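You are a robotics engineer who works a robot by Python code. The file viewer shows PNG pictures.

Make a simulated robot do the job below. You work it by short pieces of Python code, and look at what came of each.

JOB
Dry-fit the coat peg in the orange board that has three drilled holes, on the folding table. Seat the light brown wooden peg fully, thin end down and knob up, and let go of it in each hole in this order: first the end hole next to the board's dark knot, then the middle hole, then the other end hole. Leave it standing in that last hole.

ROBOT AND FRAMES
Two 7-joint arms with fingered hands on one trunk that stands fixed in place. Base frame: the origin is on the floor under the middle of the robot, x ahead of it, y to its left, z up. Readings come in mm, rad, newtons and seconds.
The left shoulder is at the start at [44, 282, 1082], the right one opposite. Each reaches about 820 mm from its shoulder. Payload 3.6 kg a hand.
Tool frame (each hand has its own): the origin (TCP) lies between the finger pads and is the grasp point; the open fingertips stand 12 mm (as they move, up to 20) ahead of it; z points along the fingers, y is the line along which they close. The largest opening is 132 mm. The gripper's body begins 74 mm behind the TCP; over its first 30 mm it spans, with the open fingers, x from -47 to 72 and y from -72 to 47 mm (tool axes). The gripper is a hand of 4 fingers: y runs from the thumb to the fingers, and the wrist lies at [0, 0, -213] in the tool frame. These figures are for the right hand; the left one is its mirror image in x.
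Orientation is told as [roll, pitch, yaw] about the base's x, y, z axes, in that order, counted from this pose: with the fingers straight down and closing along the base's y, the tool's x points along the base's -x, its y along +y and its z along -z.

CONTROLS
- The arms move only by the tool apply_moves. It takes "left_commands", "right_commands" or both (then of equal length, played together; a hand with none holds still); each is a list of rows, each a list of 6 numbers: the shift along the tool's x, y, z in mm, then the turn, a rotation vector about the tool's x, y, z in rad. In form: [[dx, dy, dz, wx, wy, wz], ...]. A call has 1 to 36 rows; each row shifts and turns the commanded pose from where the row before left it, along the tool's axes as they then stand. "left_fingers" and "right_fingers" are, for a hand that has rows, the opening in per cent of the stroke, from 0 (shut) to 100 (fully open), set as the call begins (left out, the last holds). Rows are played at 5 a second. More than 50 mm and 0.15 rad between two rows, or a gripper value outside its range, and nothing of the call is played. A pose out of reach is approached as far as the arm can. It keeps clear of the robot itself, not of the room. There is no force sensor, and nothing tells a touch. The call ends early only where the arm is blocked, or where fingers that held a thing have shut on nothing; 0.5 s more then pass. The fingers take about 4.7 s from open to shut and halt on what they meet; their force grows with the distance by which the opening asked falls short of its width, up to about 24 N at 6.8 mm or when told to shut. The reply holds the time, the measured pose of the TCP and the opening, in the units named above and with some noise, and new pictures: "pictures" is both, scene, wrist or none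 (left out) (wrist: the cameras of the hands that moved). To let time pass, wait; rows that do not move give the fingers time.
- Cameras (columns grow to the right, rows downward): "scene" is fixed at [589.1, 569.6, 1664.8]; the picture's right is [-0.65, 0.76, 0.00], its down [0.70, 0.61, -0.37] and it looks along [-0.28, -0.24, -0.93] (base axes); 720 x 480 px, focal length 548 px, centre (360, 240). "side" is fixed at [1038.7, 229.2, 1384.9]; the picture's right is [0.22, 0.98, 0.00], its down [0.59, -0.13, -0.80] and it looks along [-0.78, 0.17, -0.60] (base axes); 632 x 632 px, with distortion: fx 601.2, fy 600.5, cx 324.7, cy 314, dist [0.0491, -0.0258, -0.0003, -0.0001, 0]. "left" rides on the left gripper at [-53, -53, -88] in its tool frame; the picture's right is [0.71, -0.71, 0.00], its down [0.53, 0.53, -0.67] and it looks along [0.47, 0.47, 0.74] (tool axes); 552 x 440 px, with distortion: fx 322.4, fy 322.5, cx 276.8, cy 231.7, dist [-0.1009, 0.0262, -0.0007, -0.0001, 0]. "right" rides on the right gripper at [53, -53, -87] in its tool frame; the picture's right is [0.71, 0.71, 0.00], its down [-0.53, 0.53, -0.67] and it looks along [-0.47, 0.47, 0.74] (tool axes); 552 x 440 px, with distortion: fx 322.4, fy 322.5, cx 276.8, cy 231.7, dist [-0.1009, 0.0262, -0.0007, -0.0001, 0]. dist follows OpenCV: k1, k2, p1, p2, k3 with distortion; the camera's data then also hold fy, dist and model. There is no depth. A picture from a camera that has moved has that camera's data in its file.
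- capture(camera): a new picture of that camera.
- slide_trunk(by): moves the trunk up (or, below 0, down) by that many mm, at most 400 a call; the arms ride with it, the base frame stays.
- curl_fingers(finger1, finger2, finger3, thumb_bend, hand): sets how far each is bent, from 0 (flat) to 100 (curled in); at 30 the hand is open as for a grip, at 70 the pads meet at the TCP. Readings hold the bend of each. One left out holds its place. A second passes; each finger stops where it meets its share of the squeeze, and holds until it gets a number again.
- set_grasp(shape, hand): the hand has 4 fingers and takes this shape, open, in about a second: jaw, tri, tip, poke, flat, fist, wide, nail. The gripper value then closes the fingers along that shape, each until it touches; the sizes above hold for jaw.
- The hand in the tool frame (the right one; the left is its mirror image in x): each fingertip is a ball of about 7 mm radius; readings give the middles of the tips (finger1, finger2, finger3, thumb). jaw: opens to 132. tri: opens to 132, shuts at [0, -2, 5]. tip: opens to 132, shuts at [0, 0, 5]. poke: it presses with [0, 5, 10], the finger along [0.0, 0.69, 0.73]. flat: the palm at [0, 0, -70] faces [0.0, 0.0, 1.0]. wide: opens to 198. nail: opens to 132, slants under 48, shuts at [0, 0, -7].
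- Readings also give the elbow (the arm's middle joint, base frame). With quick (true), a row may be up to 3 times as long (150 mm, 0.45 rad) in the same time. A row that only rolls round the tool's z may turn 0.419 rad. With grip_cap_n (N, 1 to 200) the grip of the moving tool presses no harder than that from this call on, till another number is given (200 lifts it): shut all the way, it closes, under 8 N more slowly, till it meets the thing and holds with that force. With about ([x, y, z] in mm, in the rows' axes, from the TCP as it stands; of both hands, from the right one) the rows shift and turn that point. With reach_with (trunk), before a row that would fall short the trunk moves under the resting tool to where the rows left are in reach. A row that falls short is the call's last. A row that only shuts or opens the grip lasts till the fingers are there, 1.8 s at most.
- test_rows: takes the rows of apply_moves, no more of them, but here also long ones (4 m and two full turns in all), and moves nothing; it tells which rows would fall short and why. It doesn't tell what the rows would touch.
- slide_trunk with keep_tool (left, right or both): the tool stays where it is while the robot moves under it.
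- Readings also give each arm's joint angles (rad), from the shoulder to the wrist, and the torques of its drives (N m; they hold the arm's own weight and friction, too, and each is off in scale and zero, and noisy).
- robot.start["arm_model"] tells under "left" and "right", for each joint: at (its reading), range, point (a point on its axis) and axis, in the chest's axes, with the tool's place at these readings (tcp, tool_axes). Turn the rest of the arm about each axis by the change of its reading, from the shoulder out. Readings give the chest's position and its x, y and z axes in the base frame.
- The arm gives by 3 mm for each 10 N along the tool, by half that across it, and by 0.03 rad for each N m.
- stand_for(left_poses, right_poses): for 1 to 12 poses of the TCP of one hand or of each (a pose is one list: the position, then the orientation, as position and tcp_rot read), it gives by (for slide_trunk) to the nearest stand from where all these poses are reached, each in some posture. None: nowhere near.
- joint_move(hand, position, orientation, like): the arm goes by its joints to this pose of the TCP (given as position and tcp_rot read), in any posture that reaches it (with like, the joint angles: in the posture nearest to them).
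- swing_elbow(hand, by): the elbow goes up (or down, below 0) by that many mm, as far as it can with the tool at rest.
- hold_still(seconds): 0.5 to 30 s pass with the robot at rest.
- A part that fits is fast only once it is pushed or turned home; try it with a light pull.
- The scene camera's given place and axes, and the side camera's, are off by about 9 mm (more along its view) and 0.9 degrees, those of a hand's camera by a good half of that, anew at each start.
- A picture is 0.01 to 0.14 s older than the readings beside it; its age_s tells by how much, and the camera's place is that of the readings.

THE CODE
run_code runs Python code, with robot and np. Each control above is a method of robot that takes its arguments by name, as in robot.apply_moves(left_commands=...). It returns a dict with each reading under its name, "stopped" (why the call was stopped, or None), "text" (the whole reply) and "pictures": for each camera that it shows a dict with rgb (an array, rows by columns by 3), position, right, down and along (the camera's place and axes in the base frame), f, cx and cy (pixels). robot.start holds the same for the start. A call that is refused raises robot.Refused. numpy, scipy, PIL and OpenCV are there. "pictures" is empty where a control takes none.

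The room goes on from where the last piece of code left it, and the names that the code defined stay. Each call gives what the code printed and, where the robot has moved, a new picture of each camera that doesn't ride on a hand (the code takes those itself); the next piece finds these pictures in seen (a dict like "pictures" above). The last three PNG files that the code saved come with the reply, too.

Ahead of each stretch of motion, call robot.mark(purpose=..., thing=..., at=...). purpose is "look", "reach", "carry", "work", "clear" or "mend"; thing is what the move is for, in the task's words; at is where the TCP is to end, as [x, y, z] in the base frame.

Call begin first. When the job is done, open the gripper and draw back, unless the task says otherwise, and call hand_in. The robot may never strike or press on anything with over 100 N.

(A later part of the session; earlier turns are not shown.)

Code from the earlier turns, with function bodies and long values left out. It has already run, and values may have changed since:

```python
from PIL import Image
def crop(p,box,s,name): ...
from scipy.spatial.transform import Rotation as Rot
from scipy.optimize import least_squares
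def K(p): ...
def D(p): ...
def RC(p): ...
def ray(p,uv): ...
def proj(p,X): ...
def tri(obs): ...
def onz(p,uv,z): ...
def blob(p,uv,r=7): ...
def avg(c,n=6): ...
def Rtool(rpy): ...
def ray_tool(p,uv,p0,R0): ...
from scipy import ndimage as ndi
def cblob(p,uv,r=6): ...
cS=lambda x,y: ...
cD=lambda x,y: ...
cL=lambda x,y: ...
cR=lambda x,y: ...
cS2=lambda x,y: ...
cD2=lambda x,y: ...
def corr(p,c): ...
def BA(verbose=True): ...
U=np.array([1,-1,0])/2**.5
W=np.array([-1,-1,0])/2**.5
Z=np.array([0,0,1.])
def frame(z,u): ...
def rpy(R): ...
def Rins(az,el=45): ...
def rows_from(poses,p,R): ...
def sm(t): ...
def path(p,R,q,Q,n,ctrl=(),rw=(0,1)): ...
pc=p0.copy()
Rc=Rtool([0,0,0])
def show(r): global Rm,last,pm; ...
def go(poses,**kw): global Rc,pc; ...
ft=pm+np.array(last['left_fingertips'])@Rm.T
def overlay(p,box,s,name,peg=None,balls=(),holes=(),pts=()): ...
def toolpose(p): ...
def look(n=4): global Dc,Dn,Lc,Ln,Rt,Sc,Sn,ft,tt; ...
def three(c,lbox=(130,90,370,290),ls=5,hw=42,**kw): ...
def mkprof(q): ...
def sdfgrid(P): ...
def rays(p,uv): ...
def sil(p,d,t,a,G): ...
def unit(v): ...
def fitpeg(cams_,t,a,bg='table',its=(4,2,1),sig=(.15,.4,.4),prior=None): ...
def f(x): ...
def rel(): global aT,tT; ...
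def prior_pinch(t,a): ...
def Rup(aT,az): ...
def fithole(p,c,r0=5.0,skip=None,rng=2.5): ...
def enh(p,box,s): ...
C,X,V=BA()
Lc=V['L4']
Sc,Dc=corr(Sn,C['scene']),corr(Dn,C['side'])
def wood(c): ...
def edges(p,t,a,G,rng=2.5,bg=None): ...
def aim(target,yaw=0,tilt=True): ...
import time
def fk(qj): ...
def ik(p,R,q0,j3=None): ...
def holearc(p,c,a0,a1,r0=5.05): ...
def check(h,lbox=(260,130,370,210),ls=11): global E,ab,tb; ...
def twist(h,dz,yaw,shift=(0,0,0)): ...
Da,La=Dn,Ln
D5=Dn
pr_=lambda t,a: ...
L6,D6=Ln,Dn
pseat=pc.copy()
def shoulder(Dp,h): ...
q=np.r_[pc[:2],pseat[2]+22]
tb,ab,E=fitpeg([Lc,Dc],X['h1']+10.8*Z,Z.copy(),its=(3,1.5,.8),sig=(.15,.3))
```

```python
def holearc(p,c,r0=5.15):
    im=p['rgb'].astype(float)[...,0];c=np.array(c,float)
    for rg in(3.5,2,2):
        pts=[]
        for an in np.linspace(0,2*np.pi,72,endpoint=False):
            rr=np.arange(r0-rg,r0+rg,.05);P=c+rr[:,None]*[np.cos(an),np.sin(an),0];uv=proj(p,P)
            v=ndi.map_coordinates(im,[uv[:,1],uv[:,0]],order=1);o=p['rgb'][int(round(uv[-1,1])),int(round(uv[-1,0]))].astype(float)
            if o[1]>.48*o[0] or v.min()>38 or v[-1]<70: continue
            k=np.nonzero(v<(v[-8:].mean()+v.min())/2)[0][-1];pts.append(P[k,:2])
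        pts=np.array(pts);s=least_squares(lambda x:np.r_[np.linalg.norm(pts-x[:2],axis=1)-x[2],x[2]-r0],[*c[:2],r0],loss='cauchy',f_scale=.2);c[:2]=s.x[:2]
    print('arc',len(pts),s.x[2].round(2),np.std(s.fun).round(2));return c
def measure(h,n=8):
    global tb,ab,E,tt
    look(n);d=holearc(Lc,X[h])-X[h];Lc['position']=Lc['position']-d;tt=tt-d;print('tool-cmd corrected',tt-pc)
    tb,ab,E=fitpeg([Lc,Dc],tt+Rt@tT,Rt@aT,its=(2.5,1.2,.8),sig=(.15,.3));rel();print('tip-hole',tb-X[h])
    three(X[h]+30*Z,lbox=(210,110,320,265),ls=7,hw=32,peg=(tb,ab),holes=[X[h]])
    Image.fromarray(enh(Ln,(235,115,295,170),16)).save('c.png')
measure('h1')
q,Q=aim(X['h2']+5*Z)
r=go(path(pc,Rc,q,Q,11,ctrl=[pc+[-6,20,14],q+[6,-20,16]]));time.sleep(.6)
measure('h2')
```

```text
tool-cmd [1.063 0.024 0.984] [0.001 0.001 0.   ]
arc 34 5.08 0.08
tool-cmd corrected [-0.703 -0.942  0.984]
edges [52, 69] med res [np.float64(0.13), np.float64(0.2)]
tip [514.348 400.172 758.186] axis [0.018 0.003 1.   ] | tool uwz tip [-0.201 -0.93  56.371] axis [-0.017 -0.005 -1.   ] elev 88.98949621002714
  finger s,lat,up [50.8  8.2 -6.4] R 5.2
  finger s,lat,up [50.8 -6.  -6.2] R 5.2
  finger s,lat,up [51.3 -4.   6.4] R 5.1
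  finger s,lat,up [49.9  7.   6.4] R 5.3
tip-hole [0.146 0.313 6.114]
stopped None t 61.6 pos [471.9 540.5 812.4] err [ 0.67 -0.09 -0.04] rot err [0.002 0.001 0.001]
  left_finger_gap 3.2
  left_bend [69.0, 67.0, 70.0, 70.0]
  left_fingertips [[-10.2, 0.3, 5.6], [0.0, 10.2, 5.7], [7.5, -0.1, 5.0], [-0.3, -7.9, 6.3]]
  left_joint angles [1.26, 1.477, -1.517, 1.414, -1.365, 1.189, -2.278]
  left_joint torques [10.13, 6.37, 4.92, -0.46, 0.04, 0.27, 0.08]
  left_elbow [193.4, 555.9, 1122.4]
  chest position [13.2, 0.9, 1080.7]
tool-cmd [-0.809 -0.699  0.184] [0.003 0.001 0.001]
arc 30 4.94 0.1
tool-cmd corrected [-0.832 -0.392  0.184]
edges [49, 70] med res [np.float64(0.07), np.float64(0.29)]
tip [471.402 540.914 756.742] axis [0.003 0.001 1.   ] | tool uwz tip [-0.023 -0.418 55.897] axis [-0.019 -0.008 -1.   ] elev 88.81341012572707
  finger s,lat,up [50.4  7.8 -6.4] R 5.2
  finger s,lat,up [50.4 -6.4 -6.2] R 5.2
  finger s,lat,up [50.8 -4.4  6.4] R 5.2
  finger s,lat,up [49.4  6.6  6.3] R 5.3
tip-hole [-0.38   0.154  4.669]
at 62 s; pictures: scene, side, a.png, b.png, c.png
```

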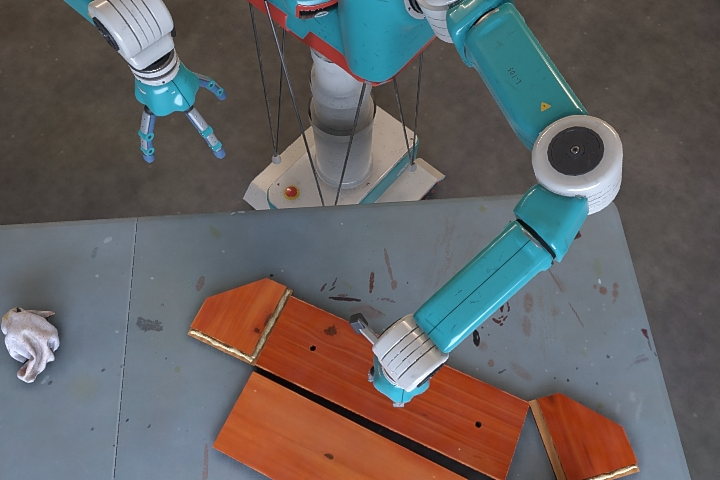

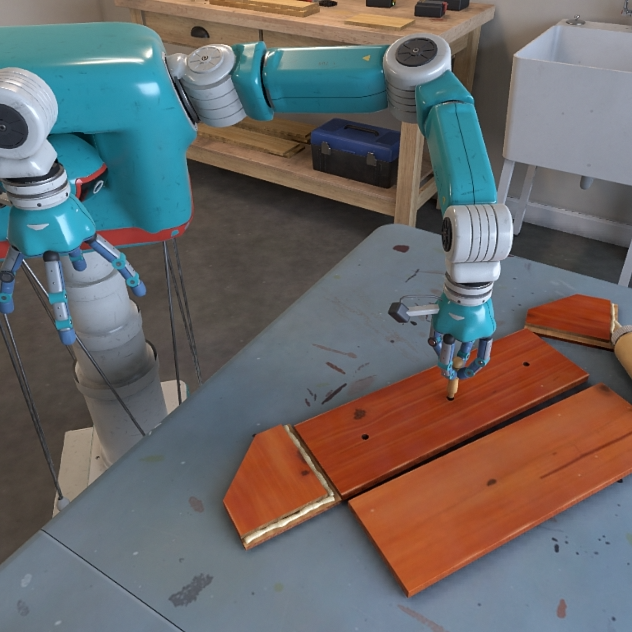

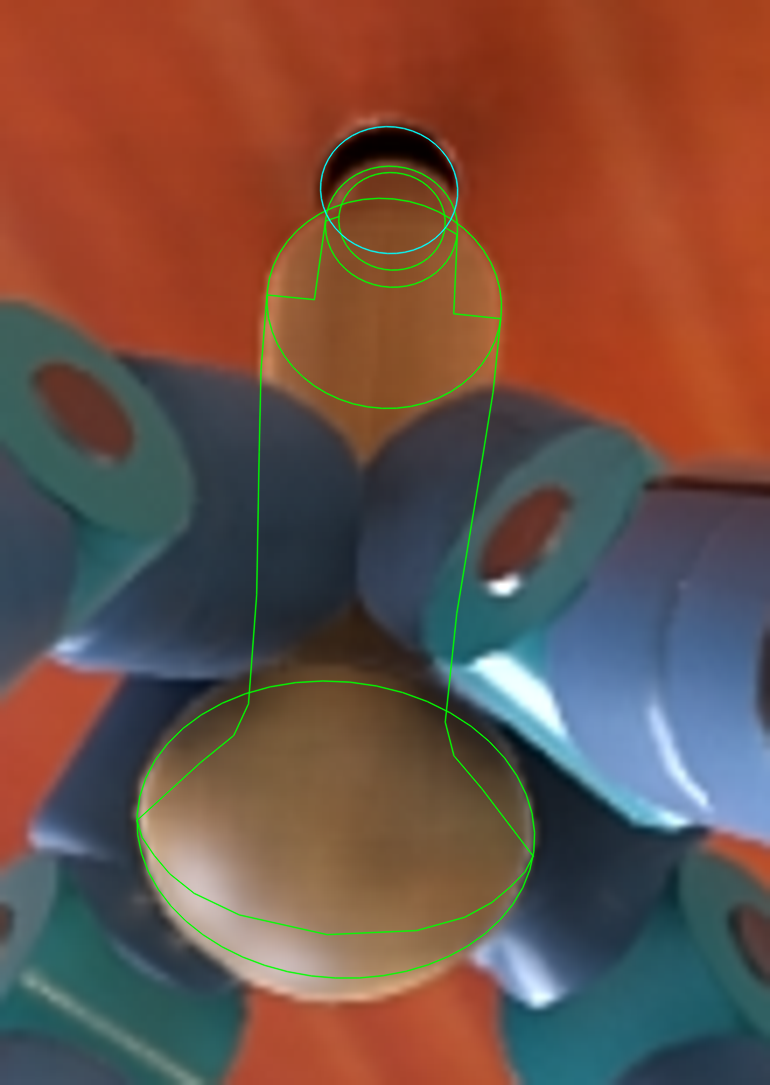

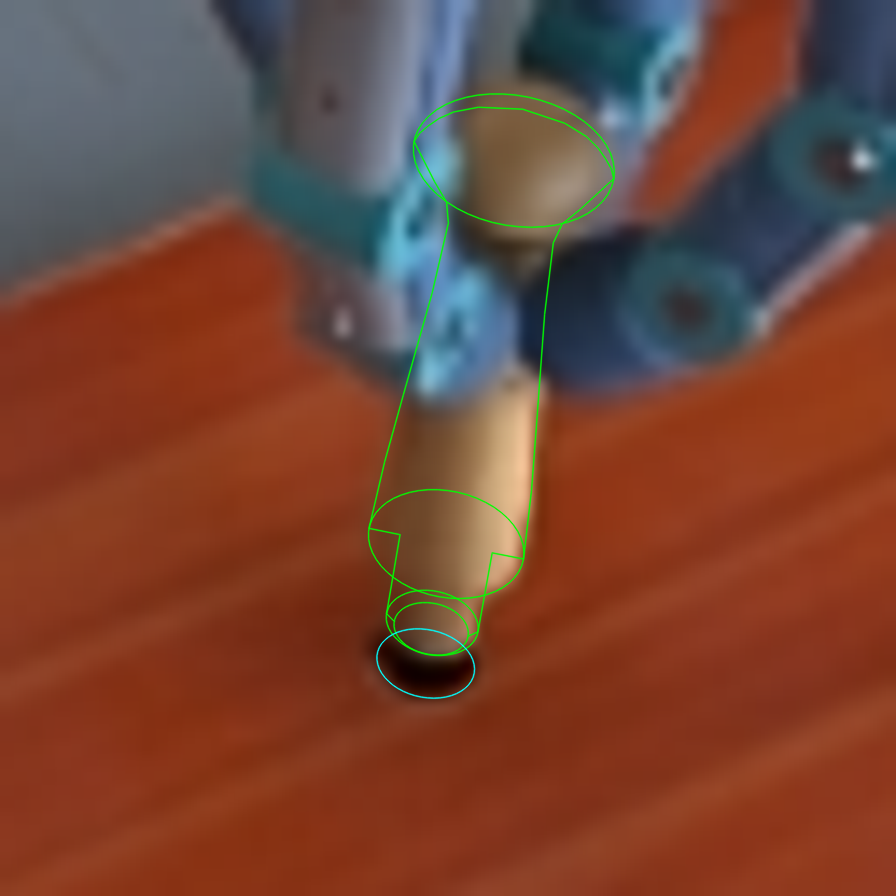

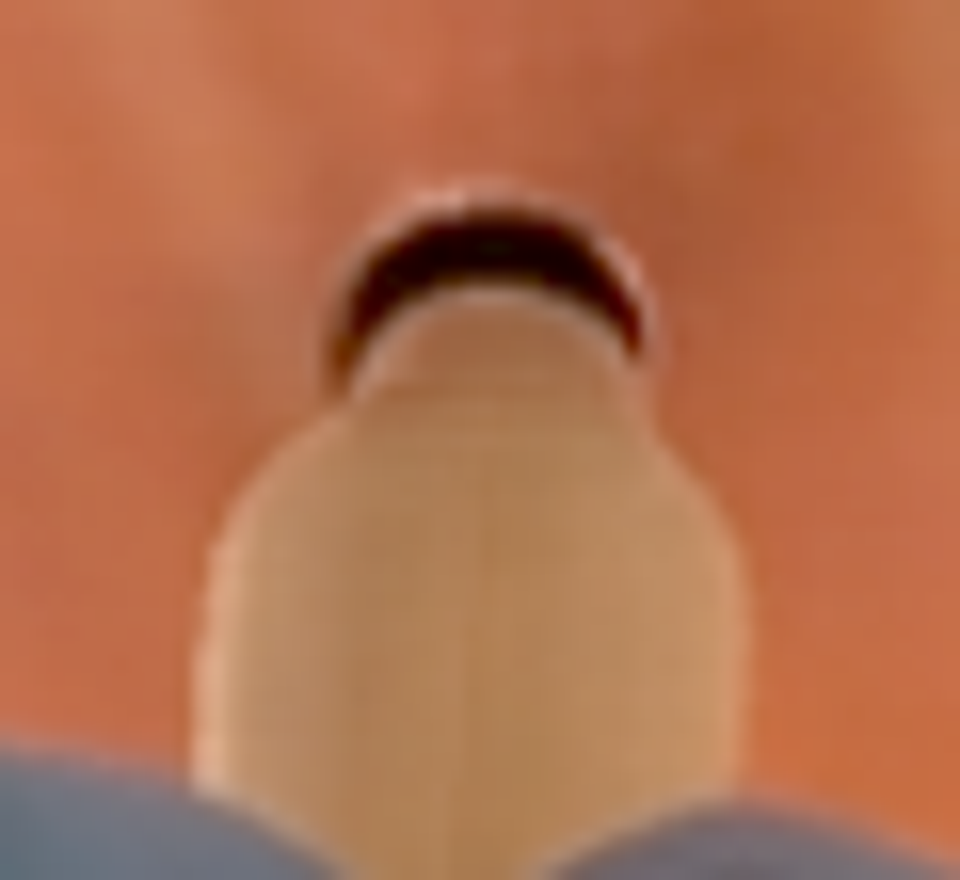

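```python
def knobshift(A,B):
    a=A['rgb'][212:256,228:290].astype(np.float32);b=B['rgb'][212:256,228:290].astype(np.float32)
    def cen(p):
        im=p['rgb'][200:285,220:300].astype(float);m=(im[...,0]>im[...,2]*1.05)&(im[...,1]>.62*im[...,0])&(im[...,0]>45)
        lab,n=ndi.label(ndi.binary_opening(m,iterations=2));m=lab==lab[30,40];yy,xx=np.nonzero(m);return np.array([xx.mean(),np.percentile(yy,97)])
    return cen(B)-cen(A)
def seat(h,name,dx=(0,0,0)):
    A=Ln
    q1,Q=aim(X[h]+2*Z+dx);q2,_=aim(X[h]-4*Z+dx);q3,_=aim(X[h]-15*Z+dx)
    robot.mark(purpose='work',thing='seat the peg in the '+name,at=(q3+3.5*Z).round(1).tolist())
    go(path(pc,Rc,q2,Q,6,ctrl=[q1,q1]))
    B=avg('left',2);ks=knobshift(A,B);print('knob shift px',ks)
    if np.abs(ks).max()<1.6 and (pm-pc)[2]<2.2:
        go(path(pc,Rc,q3,Q,7));time.sleep(.4)
    look(8);print(knobshift(A,Ln),shoulder(Dn,h))
    three(X[h]+30*Z,lbox=(210,110,320,275),ls=6,hw=32,peg=(X[h]-11.2*Z,Z),holes=[X[h]])
    u,v=proj(Dc,X[h]+25*Z)[0].astype(int);Image.fromarray(enh(Dn,(u-22,v-28,u+22,v+26),16)).save('c.png')
seat('h2','middle hole',dx=(-.1,0,0))
```

```text
stopped None t 63.3 pos [470.3 541.3 805.5] err [-1.05  0.92  1.73] rot err [0.001 0.004 0.001]
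  left_finger_gap 3.2
  left_bend [69.0, 67.0, 69.0, 70.0]
  left_fingertips [[-10.2, 0.3, 5.6], [0.0, 10.2, 5.7], [7.5, -0.1, 5.0], [-0.3, -7.9, 6.3]]
  left_joint angles [1.293, 1.471, -1.583, 1.41, -1.346, 1.154, -2.281]
  left_joint torques [9.84, 6.17, 4.95, -0.76, 0.05, 0.28, 0.02]
  left_elbow [194.5, 552.8, 1124.3]
  chest position [13.6, 0.8, 1078.6]
knob shift px [0.124 0.   ]
stopped None t 65.2 pos [470.3 540.8 798. ] err [-1.05  0.42  5.23] rot err [0.    0.002 0.001]
  left_finger_gap 3.3
  left_bend [69.0, 68.0, 70.0, 70.0]
  left_fingertips [[-10.2, 0.3, 5.6], [0.0, 10.2, 5.7], [7.5, -0.1, 5.0], [-0.3, -7.9, 6.3]]
  left_joint angles [1.278, 1.459, -1.583, 1.401, -1.349, 1.138, -2.283]
  left_joint torques [8.76, 5.36, 3.63, -0.5, -0.09, 0.16, 0.04]
  left_elbow [203.2, 553.3, 1119.6]
  chest position [13.2, 0.4, 1078.7]
tool-cmd [-0.686  0.211  4.089] [0.001 0.002 0.001]
[0.126 1.   ] (array([4.65, 5.1 , 6.3 , 6.8 , 6.9 , 6.95]), np.float64(6.12))
at 65 s; pictures: scene, side, a.png, b.png, c.png
```

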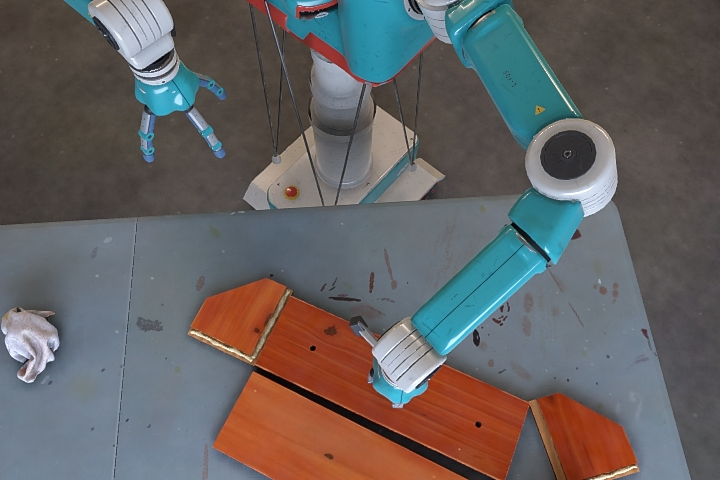

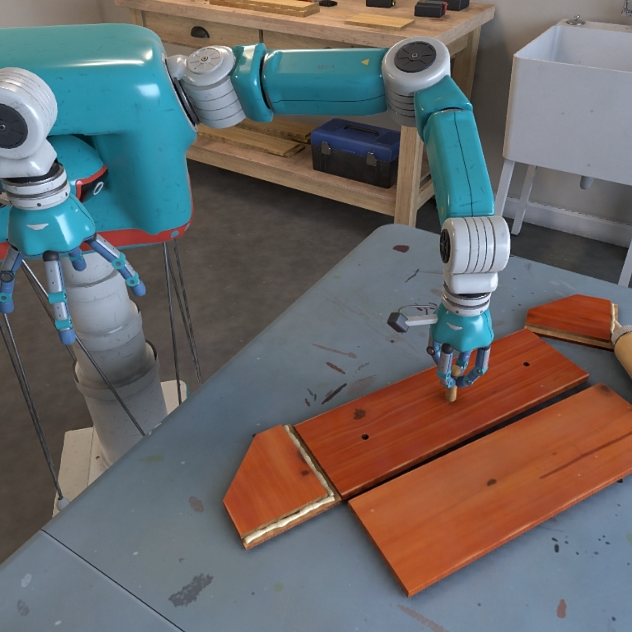

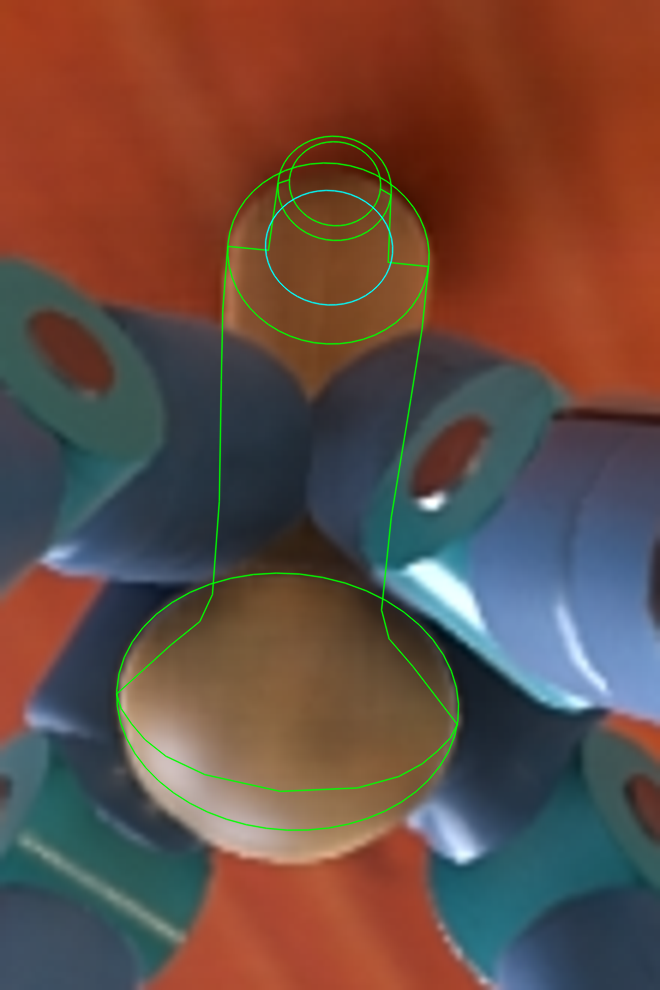

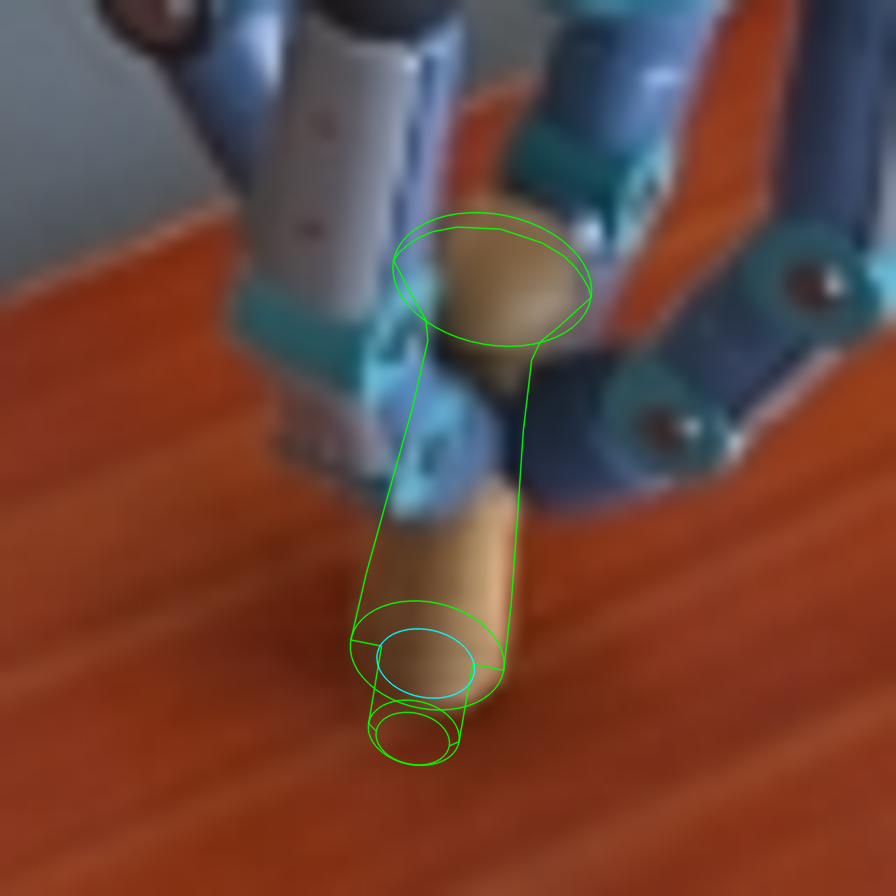

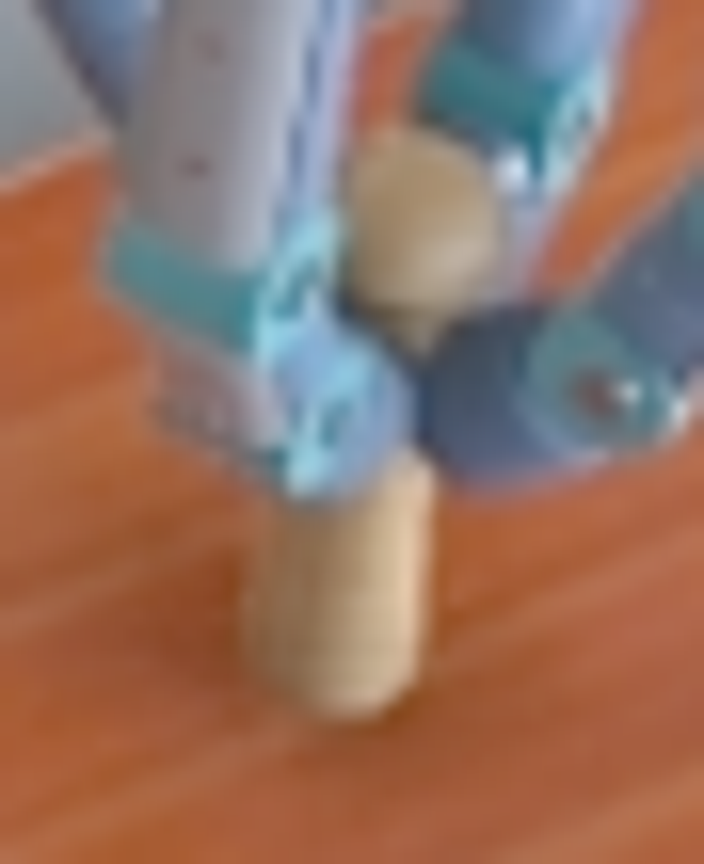

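```python
q=pc+3.3*Z
robot.mark(purpose='clear',thing='let go of the peg in the middle hole',at=q.round(1).tolist())
r=go(path(pc,Rc,q,Rc,2)+[(q,Rc)]*8,left_fingers=36)
show(robot.hold_still(seconds=1.5))
look(10)
def standing(h):
    pr_=lambda t,a:np.r_[(t-X[h])[:2]/.05,a[:2]/.002]
    t2,a2,E=fitpeg([Dc],X[h]-11.2*Z,Z.copy(),its=(2,1),sig=(.3,),prior=pr_);print('side only',t2-X[h])
    t2,a2,E=fitpeg([Lc,Dc],X[h]-11.2*Z,Z.copy(),its=(2,1,.8),sig=(.15,.3));print('both',t2-X[h],a2,'in tool',np.stack([U,W,Z])@Rt.T@(t2+50*a2-tt));print(shoulder(Dn,h))
    three(X[h]+30*Z,lbox=(160,90,370,290),hw=32,peg=(X[h]-11.2*Z,Z),holes=[X[h]])
standing('h2');crop(Ln,(0,0,552,440),2,'c.png')
```

```text
stopped None t 67.3 pos [472.3 539.4 796.6] err [ 0.95 -0.98  0.53] rot err [0.001 0.004 0.001]
  left_finger_gap 47.7
  left_bend [56.0, 56.0, 56.0, 56.0]
  left_fingertips [[-31.0, -0.2, 4.9], [-0.5, 30.9, 5.2], [30.0, -0.1, 5.2], [-0.1, -31.0, 5.6]]
  left_joint angles [1.279, 1.459, -1.583, 1.405, -1.351, 1.14, -2.279]
  left_joint torques [10.41, 6.22, 4.78, -0.68, 0.03, 0.22, 0.05]
  left_elbow [198.7, 552.5, 1122.3]
  chest position [13.6, 0.8, 1078.7]
stopped None t 68.8 pos [472.3 539.4 796.6] err [ 0.95 -0.98  0.53] rot err [0.001 0.004 0.001]
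  left_finger_gap 47.7
  left_bend [56.0, 56.0, 56.0, 56.0]
  left_fingertips [[-31.0, -0.2, 4.9], [-0.5, 30.9, 5.2], [30.0, -0.1, 5.2], [-0.1, -31.0, 5.6]]
  left_joint angles [1.279, 1.459, -1.583, 1.405, -1.351, 1.14, -2.279]
  left_joint torques [10.37, 5.9, 4.65, -0.54, 0.07, 0.21, 0.05]
  left_elbow [198.7, 552.5, 1122.3]
  chest position [13.6, 0.8, 1078.7]
tool-cmd [-1.268 -0.946  0.296] [0.002 0.005 0.   ]
edges [82] med res [np.float64(0.23)]
side only [ -0.014  -0.031 -10.918]
edges [77, 81] med res [np.float64(0.08), np.float64(0.17)]
both [ -0.464   0.196 -11.281] [-0.004 -0.005  1.   ] in tool [-0.848 -1.291  5.599]
(array([4.35, 5.05, 6.35, 6.8 , 6.85, 6.95]), np.float64(6.06))
at 69 s; pictures: scene, side, a.png, b.png, c.png
```

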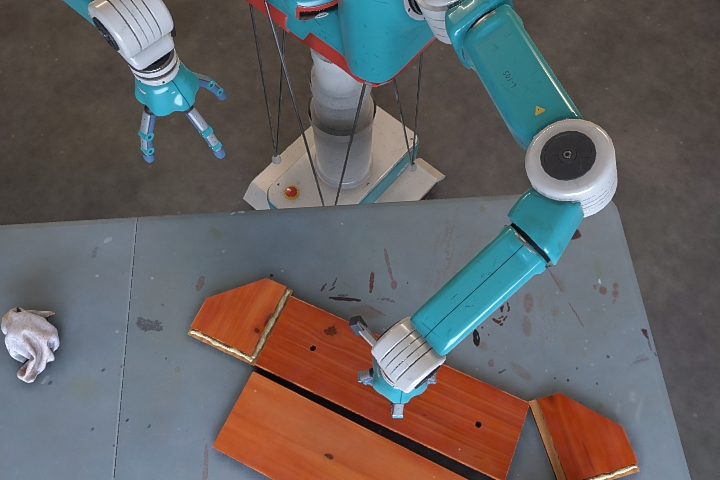

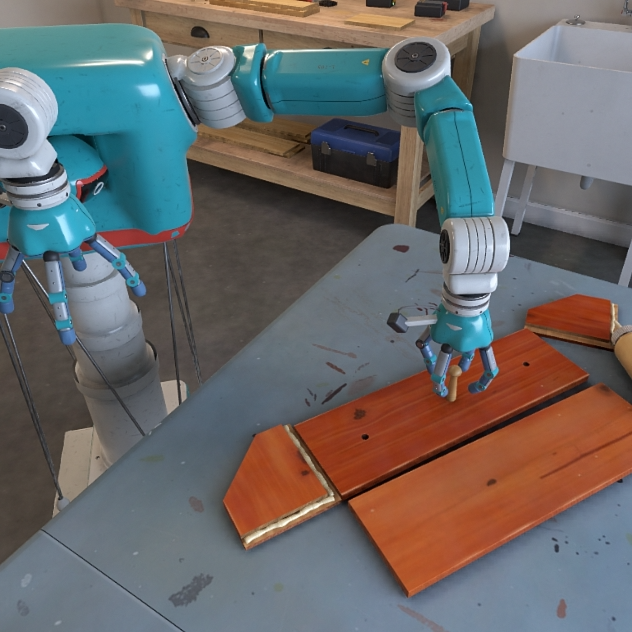

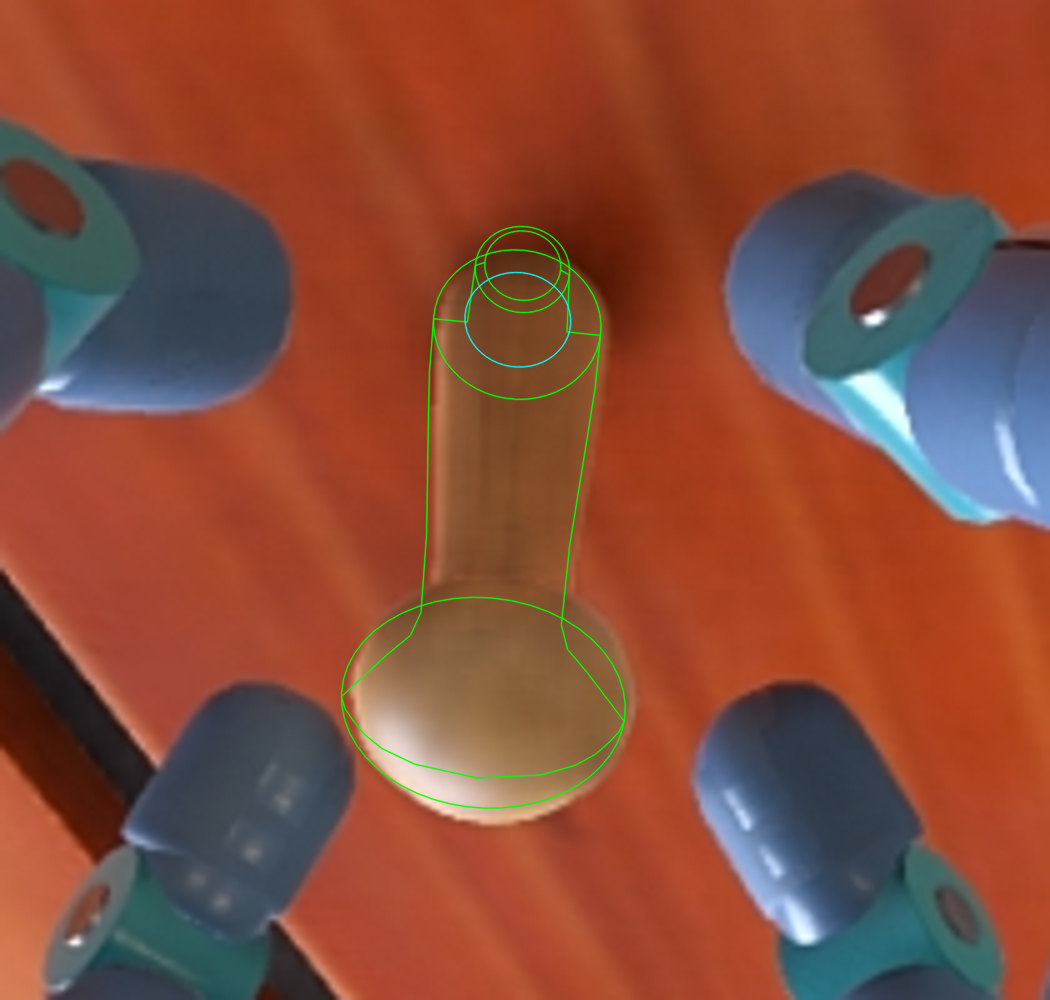

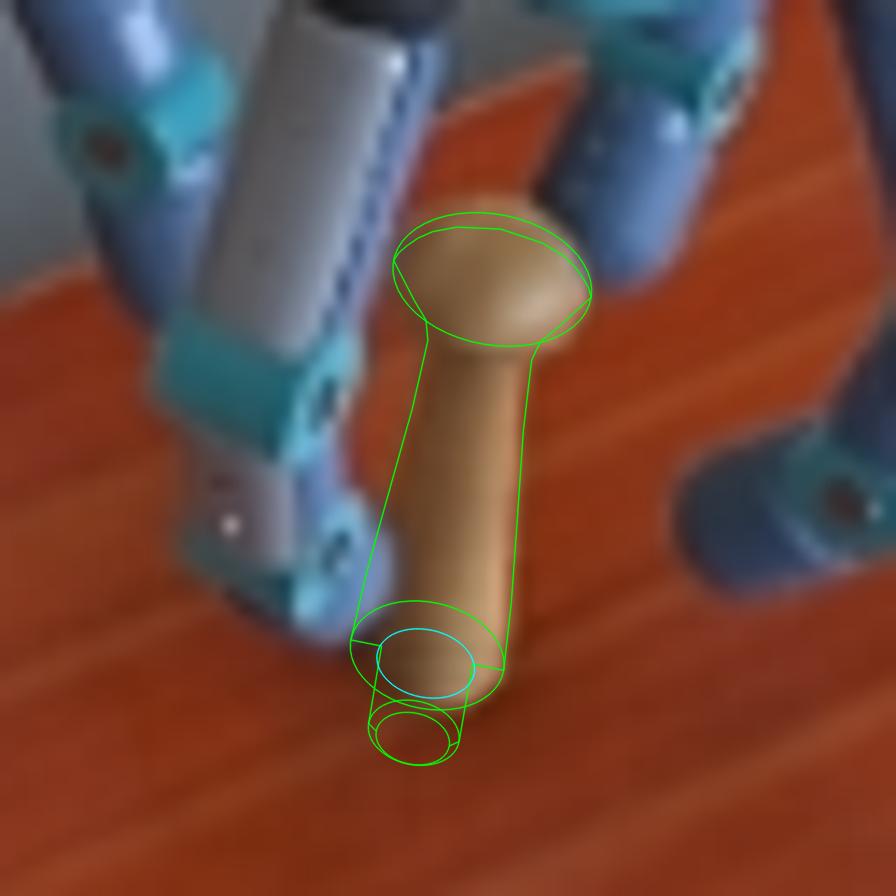

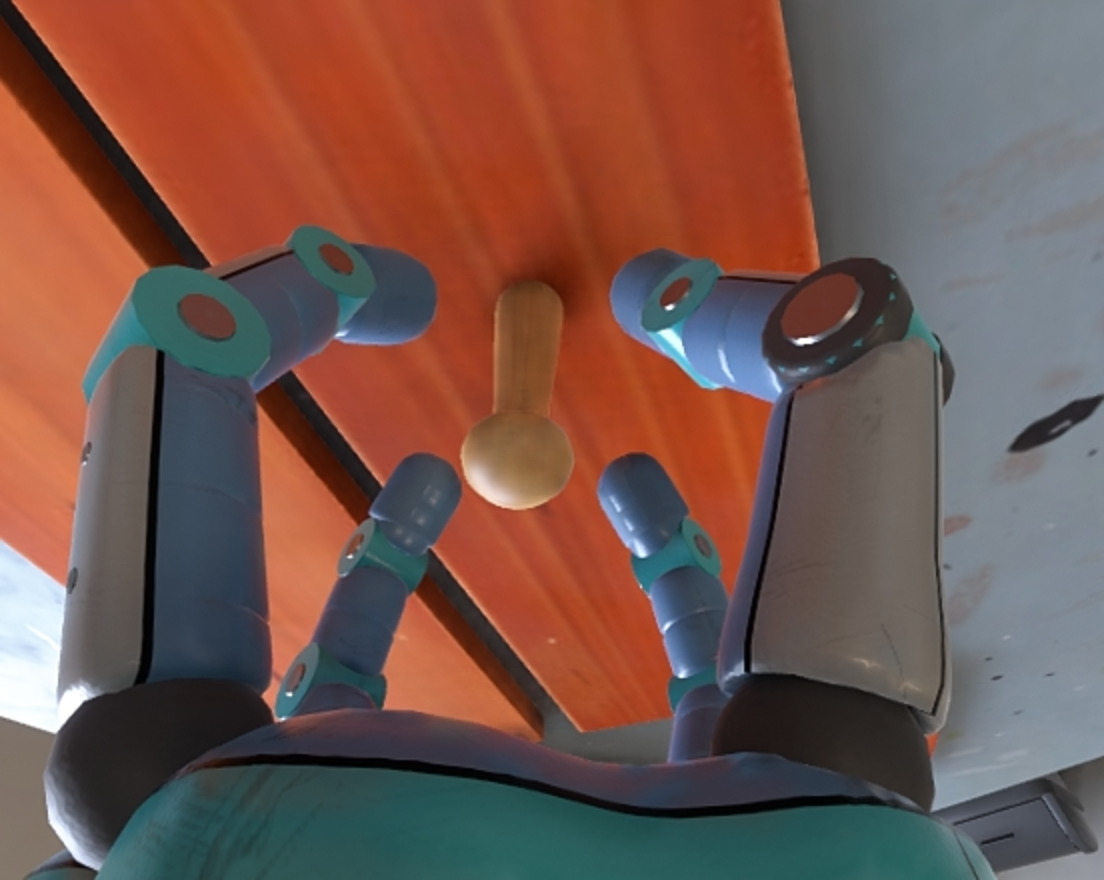

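```python
robot.mark(purpose='reach',thing='light brown wooden peg standing in the middle hole',at=pc.round(1).tolist())
r=go([(pc,Rc)]*11,left_fingers=0);time.sleep(.6)
look(4);tb,ab,E=fitpeg([Lc,Dc],X['h2']-11.2*Z,Z.copy(),its=(2,1),sig=(.15,.3));rel()
rad=np.linalg.norm(np.array(last['left_fingertips'])[:,:2],axis=1);print(rad)
if rad.max()<12.5 and ab[2]>.998:
    q=pc+(X['h3']-X['h2'])+17.5*Z
    ps=[(pc+z*Z,Rc) for z in(1,3,6,9.5,13.5,18,23)]
    a=ps[-1][0];P0_=[a,a+18*Z,q+[5,-16,20],q]
    for i in range(1,13):
        s=i/12;t=s+s*s-s**3;P=P0_
        while len(P)>1:P=[u*(1-t)+v*t for u,v in zip(P,P[1:])]
        ps.append((P[0],Rc))
    tx=robot.test_rows(left_commands=rows_from(ps,pc,Rc))['text'];print(tx)
    if tx.startswith('every'):
        robot.mark(purpose='carry',thing='light brown wooden peg to the other end hole',at=(q-17.5*Z).round(1).tolist())
        r=go(ps);time.sleep(.6);measure('h3')
```

```text
stopped None t 73.2 pos [472.4 539.3 796.8] err [ 1.05 -1.08  0.73] rot err [0.001 0.004 0.001]
  left_finger_gap 3.8
  left_bend [68.0, 67.0, 68.0, 69.0]
  left_fingertips [[-9.1, 0.0, 6.2], [-0.2, 10.1, 5.3], [10.3, 0.3, 5.0], [-0.6, -9.0, 4.7]]
  left_joint angles [1.279, 1.459, -1.583, 1.405, -1.351, 1.138, -2.279]
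  left_joint torques [9.86, 6.09, 4.23, -0.64, -0.03, 0.38, 0.02]
  left_elbow [198.7, 552.2, 1123.0]
  chest position [13.6, 0.7, 1078.7]
tool-cmd [-1.099 -1.077  0.476] [0.002 0.004 0.   ]
edges [56, 52] med res [np.float64(0.09), np.float64(0.24)]
tip [471.048 541.065 741.098] axis [-0.008 -0.011  1.   ] | tool uwz tip [ 0.235 -1.426 55.462] axis [-0.009  0.005 -1.   ] elev 89.42697435875937
  finger s,lat,up [49.4  7.6 -6.2] R 5.3
  finger s,lat,up [50.2 -5.8 -7.1] R 5.2
  finger s,lat,up [50.4 -6.3  7.3] R 5.2
  finger s,lat,up [50.8  8.   6.1] R 5.2
[ 9.1   10.102 10.304  9.02 ]
every row is in reach
left fingertips at the last pose, as now bent (base frame): [[434.0, 676.0, 809.0], [436.0, 689.0, 809.0], [422.0, 690.0, 810.0], [421.0, 677.0, 810.0]]
stopped None t 77.5 pos [428.7 682.1 814.2] err [ 0.4  -0.37  0.63] rot err [0.001 0.004 0.001]
  left_finger_gap 4.3
  left_bend [68.0, 68.0, 69.0, 69.0]
  left_fingertips [[-9.1, 0.0, 6.2], [-0.2, 10.1, 5.3], [10.1, 0.0, 3.6], [-0.6, -9.0, 4.7]]
  left_joint angles [1.143, 1.534, -1.515, 1.025, -1.18, 1.21, -2.775]
  left_joint torques [9.18, 7.82, 4.02, -1.07, -0.04, 0.23, 0.08]
  left_elbow [174.1, 569.3, 1116.2]
  chest position [13.6, 0.8, 1078.7]
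tool-cmd [-1.335 -0.097 -0.578] [0.003 0.005 0.   ]
arc 35 4.95 0.09
tool-cmd corrected [-0.641 -0.468 -0.578]
edges [57, 53] med res [np.float64(0.08), np.float64(0.2)]
tip [426.036 685.503 758.518] axis [ 0.038 -0.058  0.998] | tool uwz tip [ 2.72  -2.926 54.464] axis [-0.057  0.047 -0.997] elev 85.74684936900177
  finger s,lat,up [49.1  7.  -6.4] R 5.3
  finger s,lat,up [49.4 -6.4 -7.2] R 5.3
  finger s,lat,up [50.3 -6.6  7.3] R 5.2
  finger s,lat,up [49.9  7.4  6.1] R 5.3
tip-hole [-2.691  2.659  6.445]
at 77 s; pictures: scene, side, a.png, b.png, c.png
```

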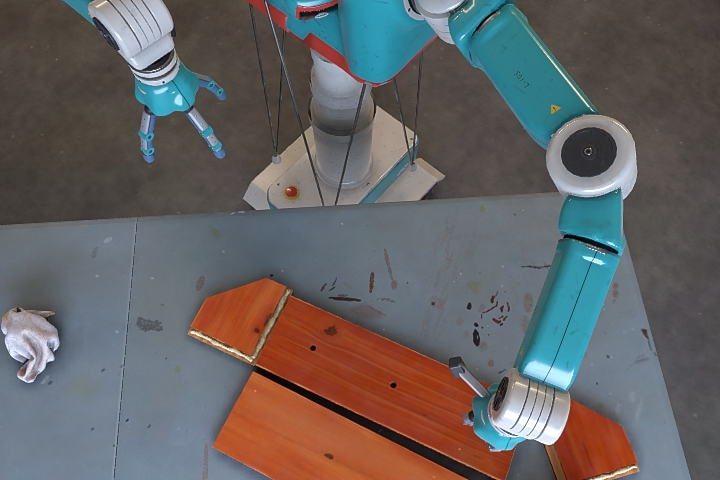

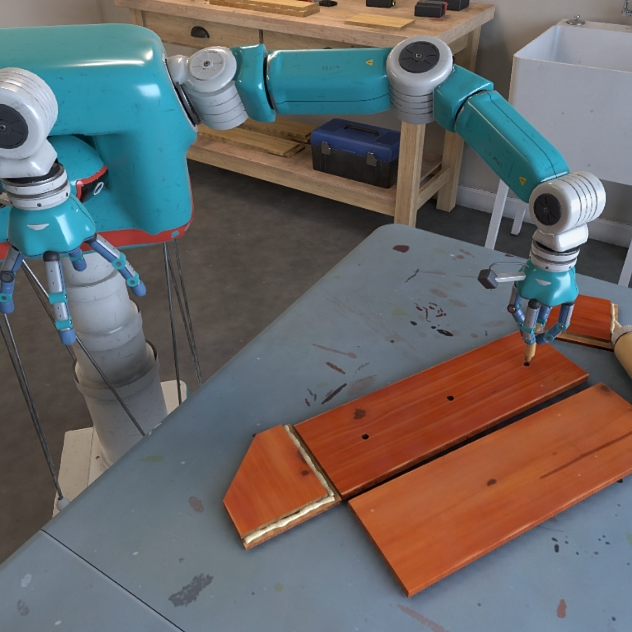

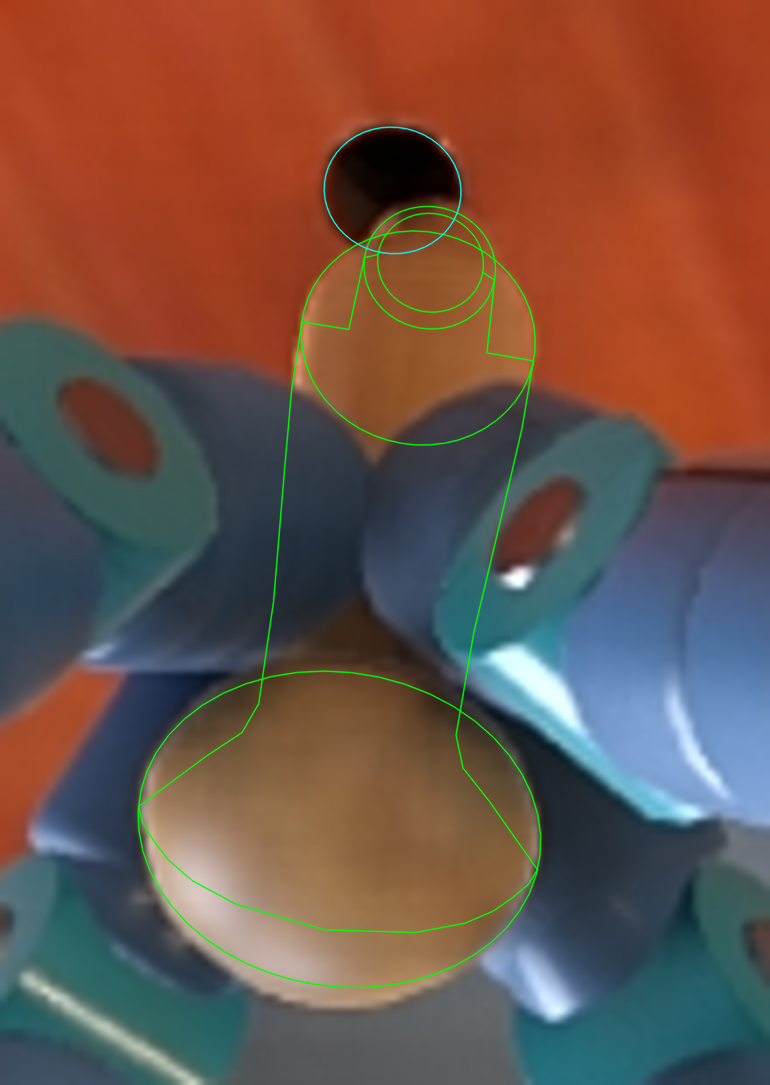

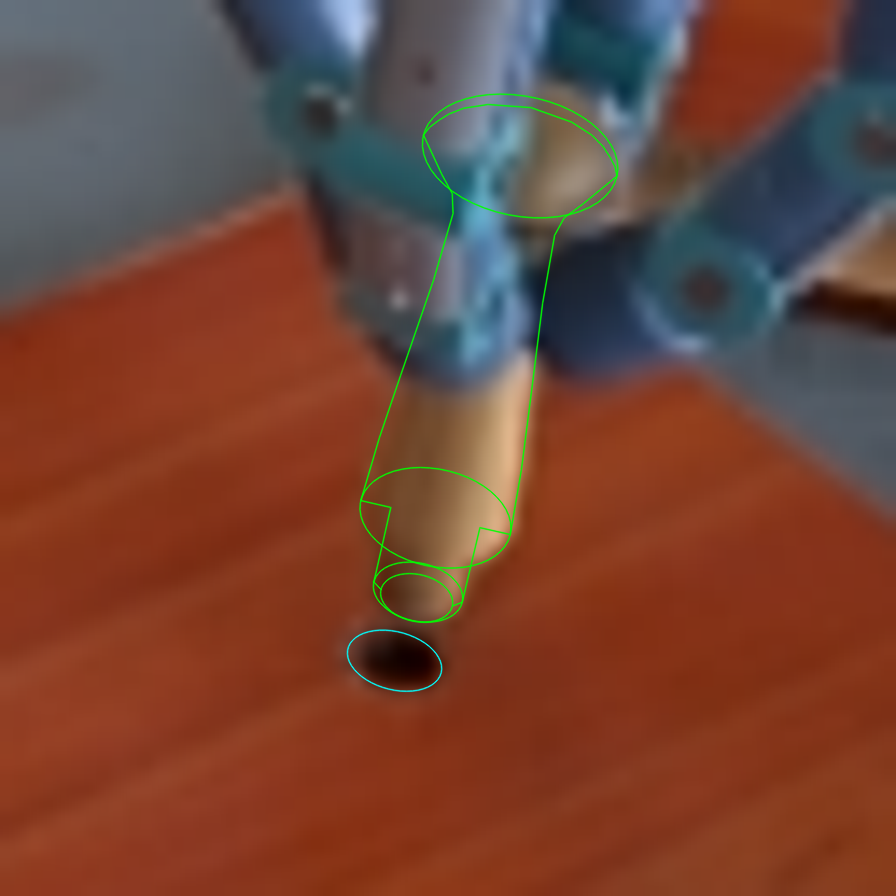

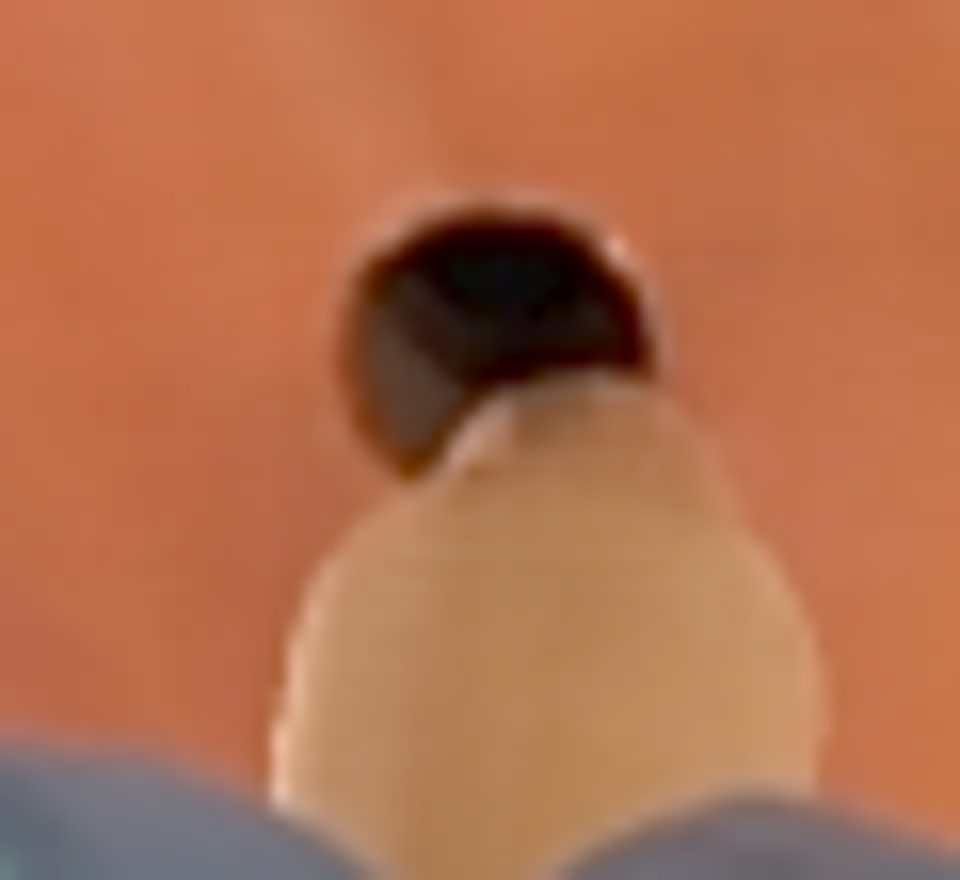

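```python
measure('h3')
q,Q=aim(X['h3']+3*Z)
r=go(path(pc,Rc,q,Q,4));time.sleep(.7)
measure('h3')
```

```text
tool-cmd [-1.335 -0.097 -0.578] [0.003 0.005 0.   ]
arc 36 4.94 0.09
tool-cmd corrected [-0.631 -0.457 -0.578]
edges [58, 53] med res [np.float64(0.07), np.float64(0.2)]
tip [426.035 685.488 758.395] axis [ 0.038 -0.057  0.998] | tool uwz tip [ 2.732 -2.899 54.587] axis [-0.057  0.046 -0.997] elev 85.78305491209986
  finger s,lat,up [49.2  7.1 -6.4] R 5.3
  finger s,lat,up [49.5 -6.4 -7.2] R 5.3
  finger s,lat,up [50.4 -6.6  7.3] R 5.2
  finger s,lat,up [50.   7.4  6.1] R 5.2
tip-hole [-2.693  2.644  6.322]
stopped None t 78.8 pos [430.2 683.5 810.5] err [1.28 0.55 0.12] rot err [ 0.004 -0.004  0.002]
  left_finger_gap 4.3
  left_bend [68.0, 68.0, 69.0, 69.0]
  left_fingertips [[-9.1, 0.0, 6.2], [-0.2, 10.1, 5.3], [10.1, 0.0, 3.6], [-0.6, -9.0, 4.7]]
  left_joint angles [1.101, 1.538, -1.487, 0.99, -1.096, 1.189, -2.845]
  left_joint torques [9.16, 8.45, 4.2, -1.6, 0.03, 0.33, 0.03]
  left_elbow [167.8, 569.0, 1111.1]
  chest position [13.6, 0.9, 1078.7]
tool-cmd [-0.747  0.631 -0.013] [ 0.002 -0.003  0.002]
arc 28 5.15 0.08
tool-cmd corrected [-1.057 -0.042 -0.013]
edges [59, 52] med res [np.float64(0.08), np.float64(0.25)]
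tip [428.75  683.473 755.249] axis [-0.006  0.002  1.   ] | tool uwz tip [ 2.803 -3.147 54.967] axis [-0.059  0.044 -0.997] elev 85.75941785192515
  finger s,lat,up [49.6  7.4 -6.3] R 5.3
  finger s,lat,up [50.  -6.1 -7.1] R 5.3
  finger s,lat,up [50.8 -6.2  7.4] R 5.2
  finger s,lat,up [50.4  7.7  6.1] R 5.2
tip-hole [0.023 0.63  3.177]
at 79 s; pictures: scene, side, a.png, b.png, c.png
```

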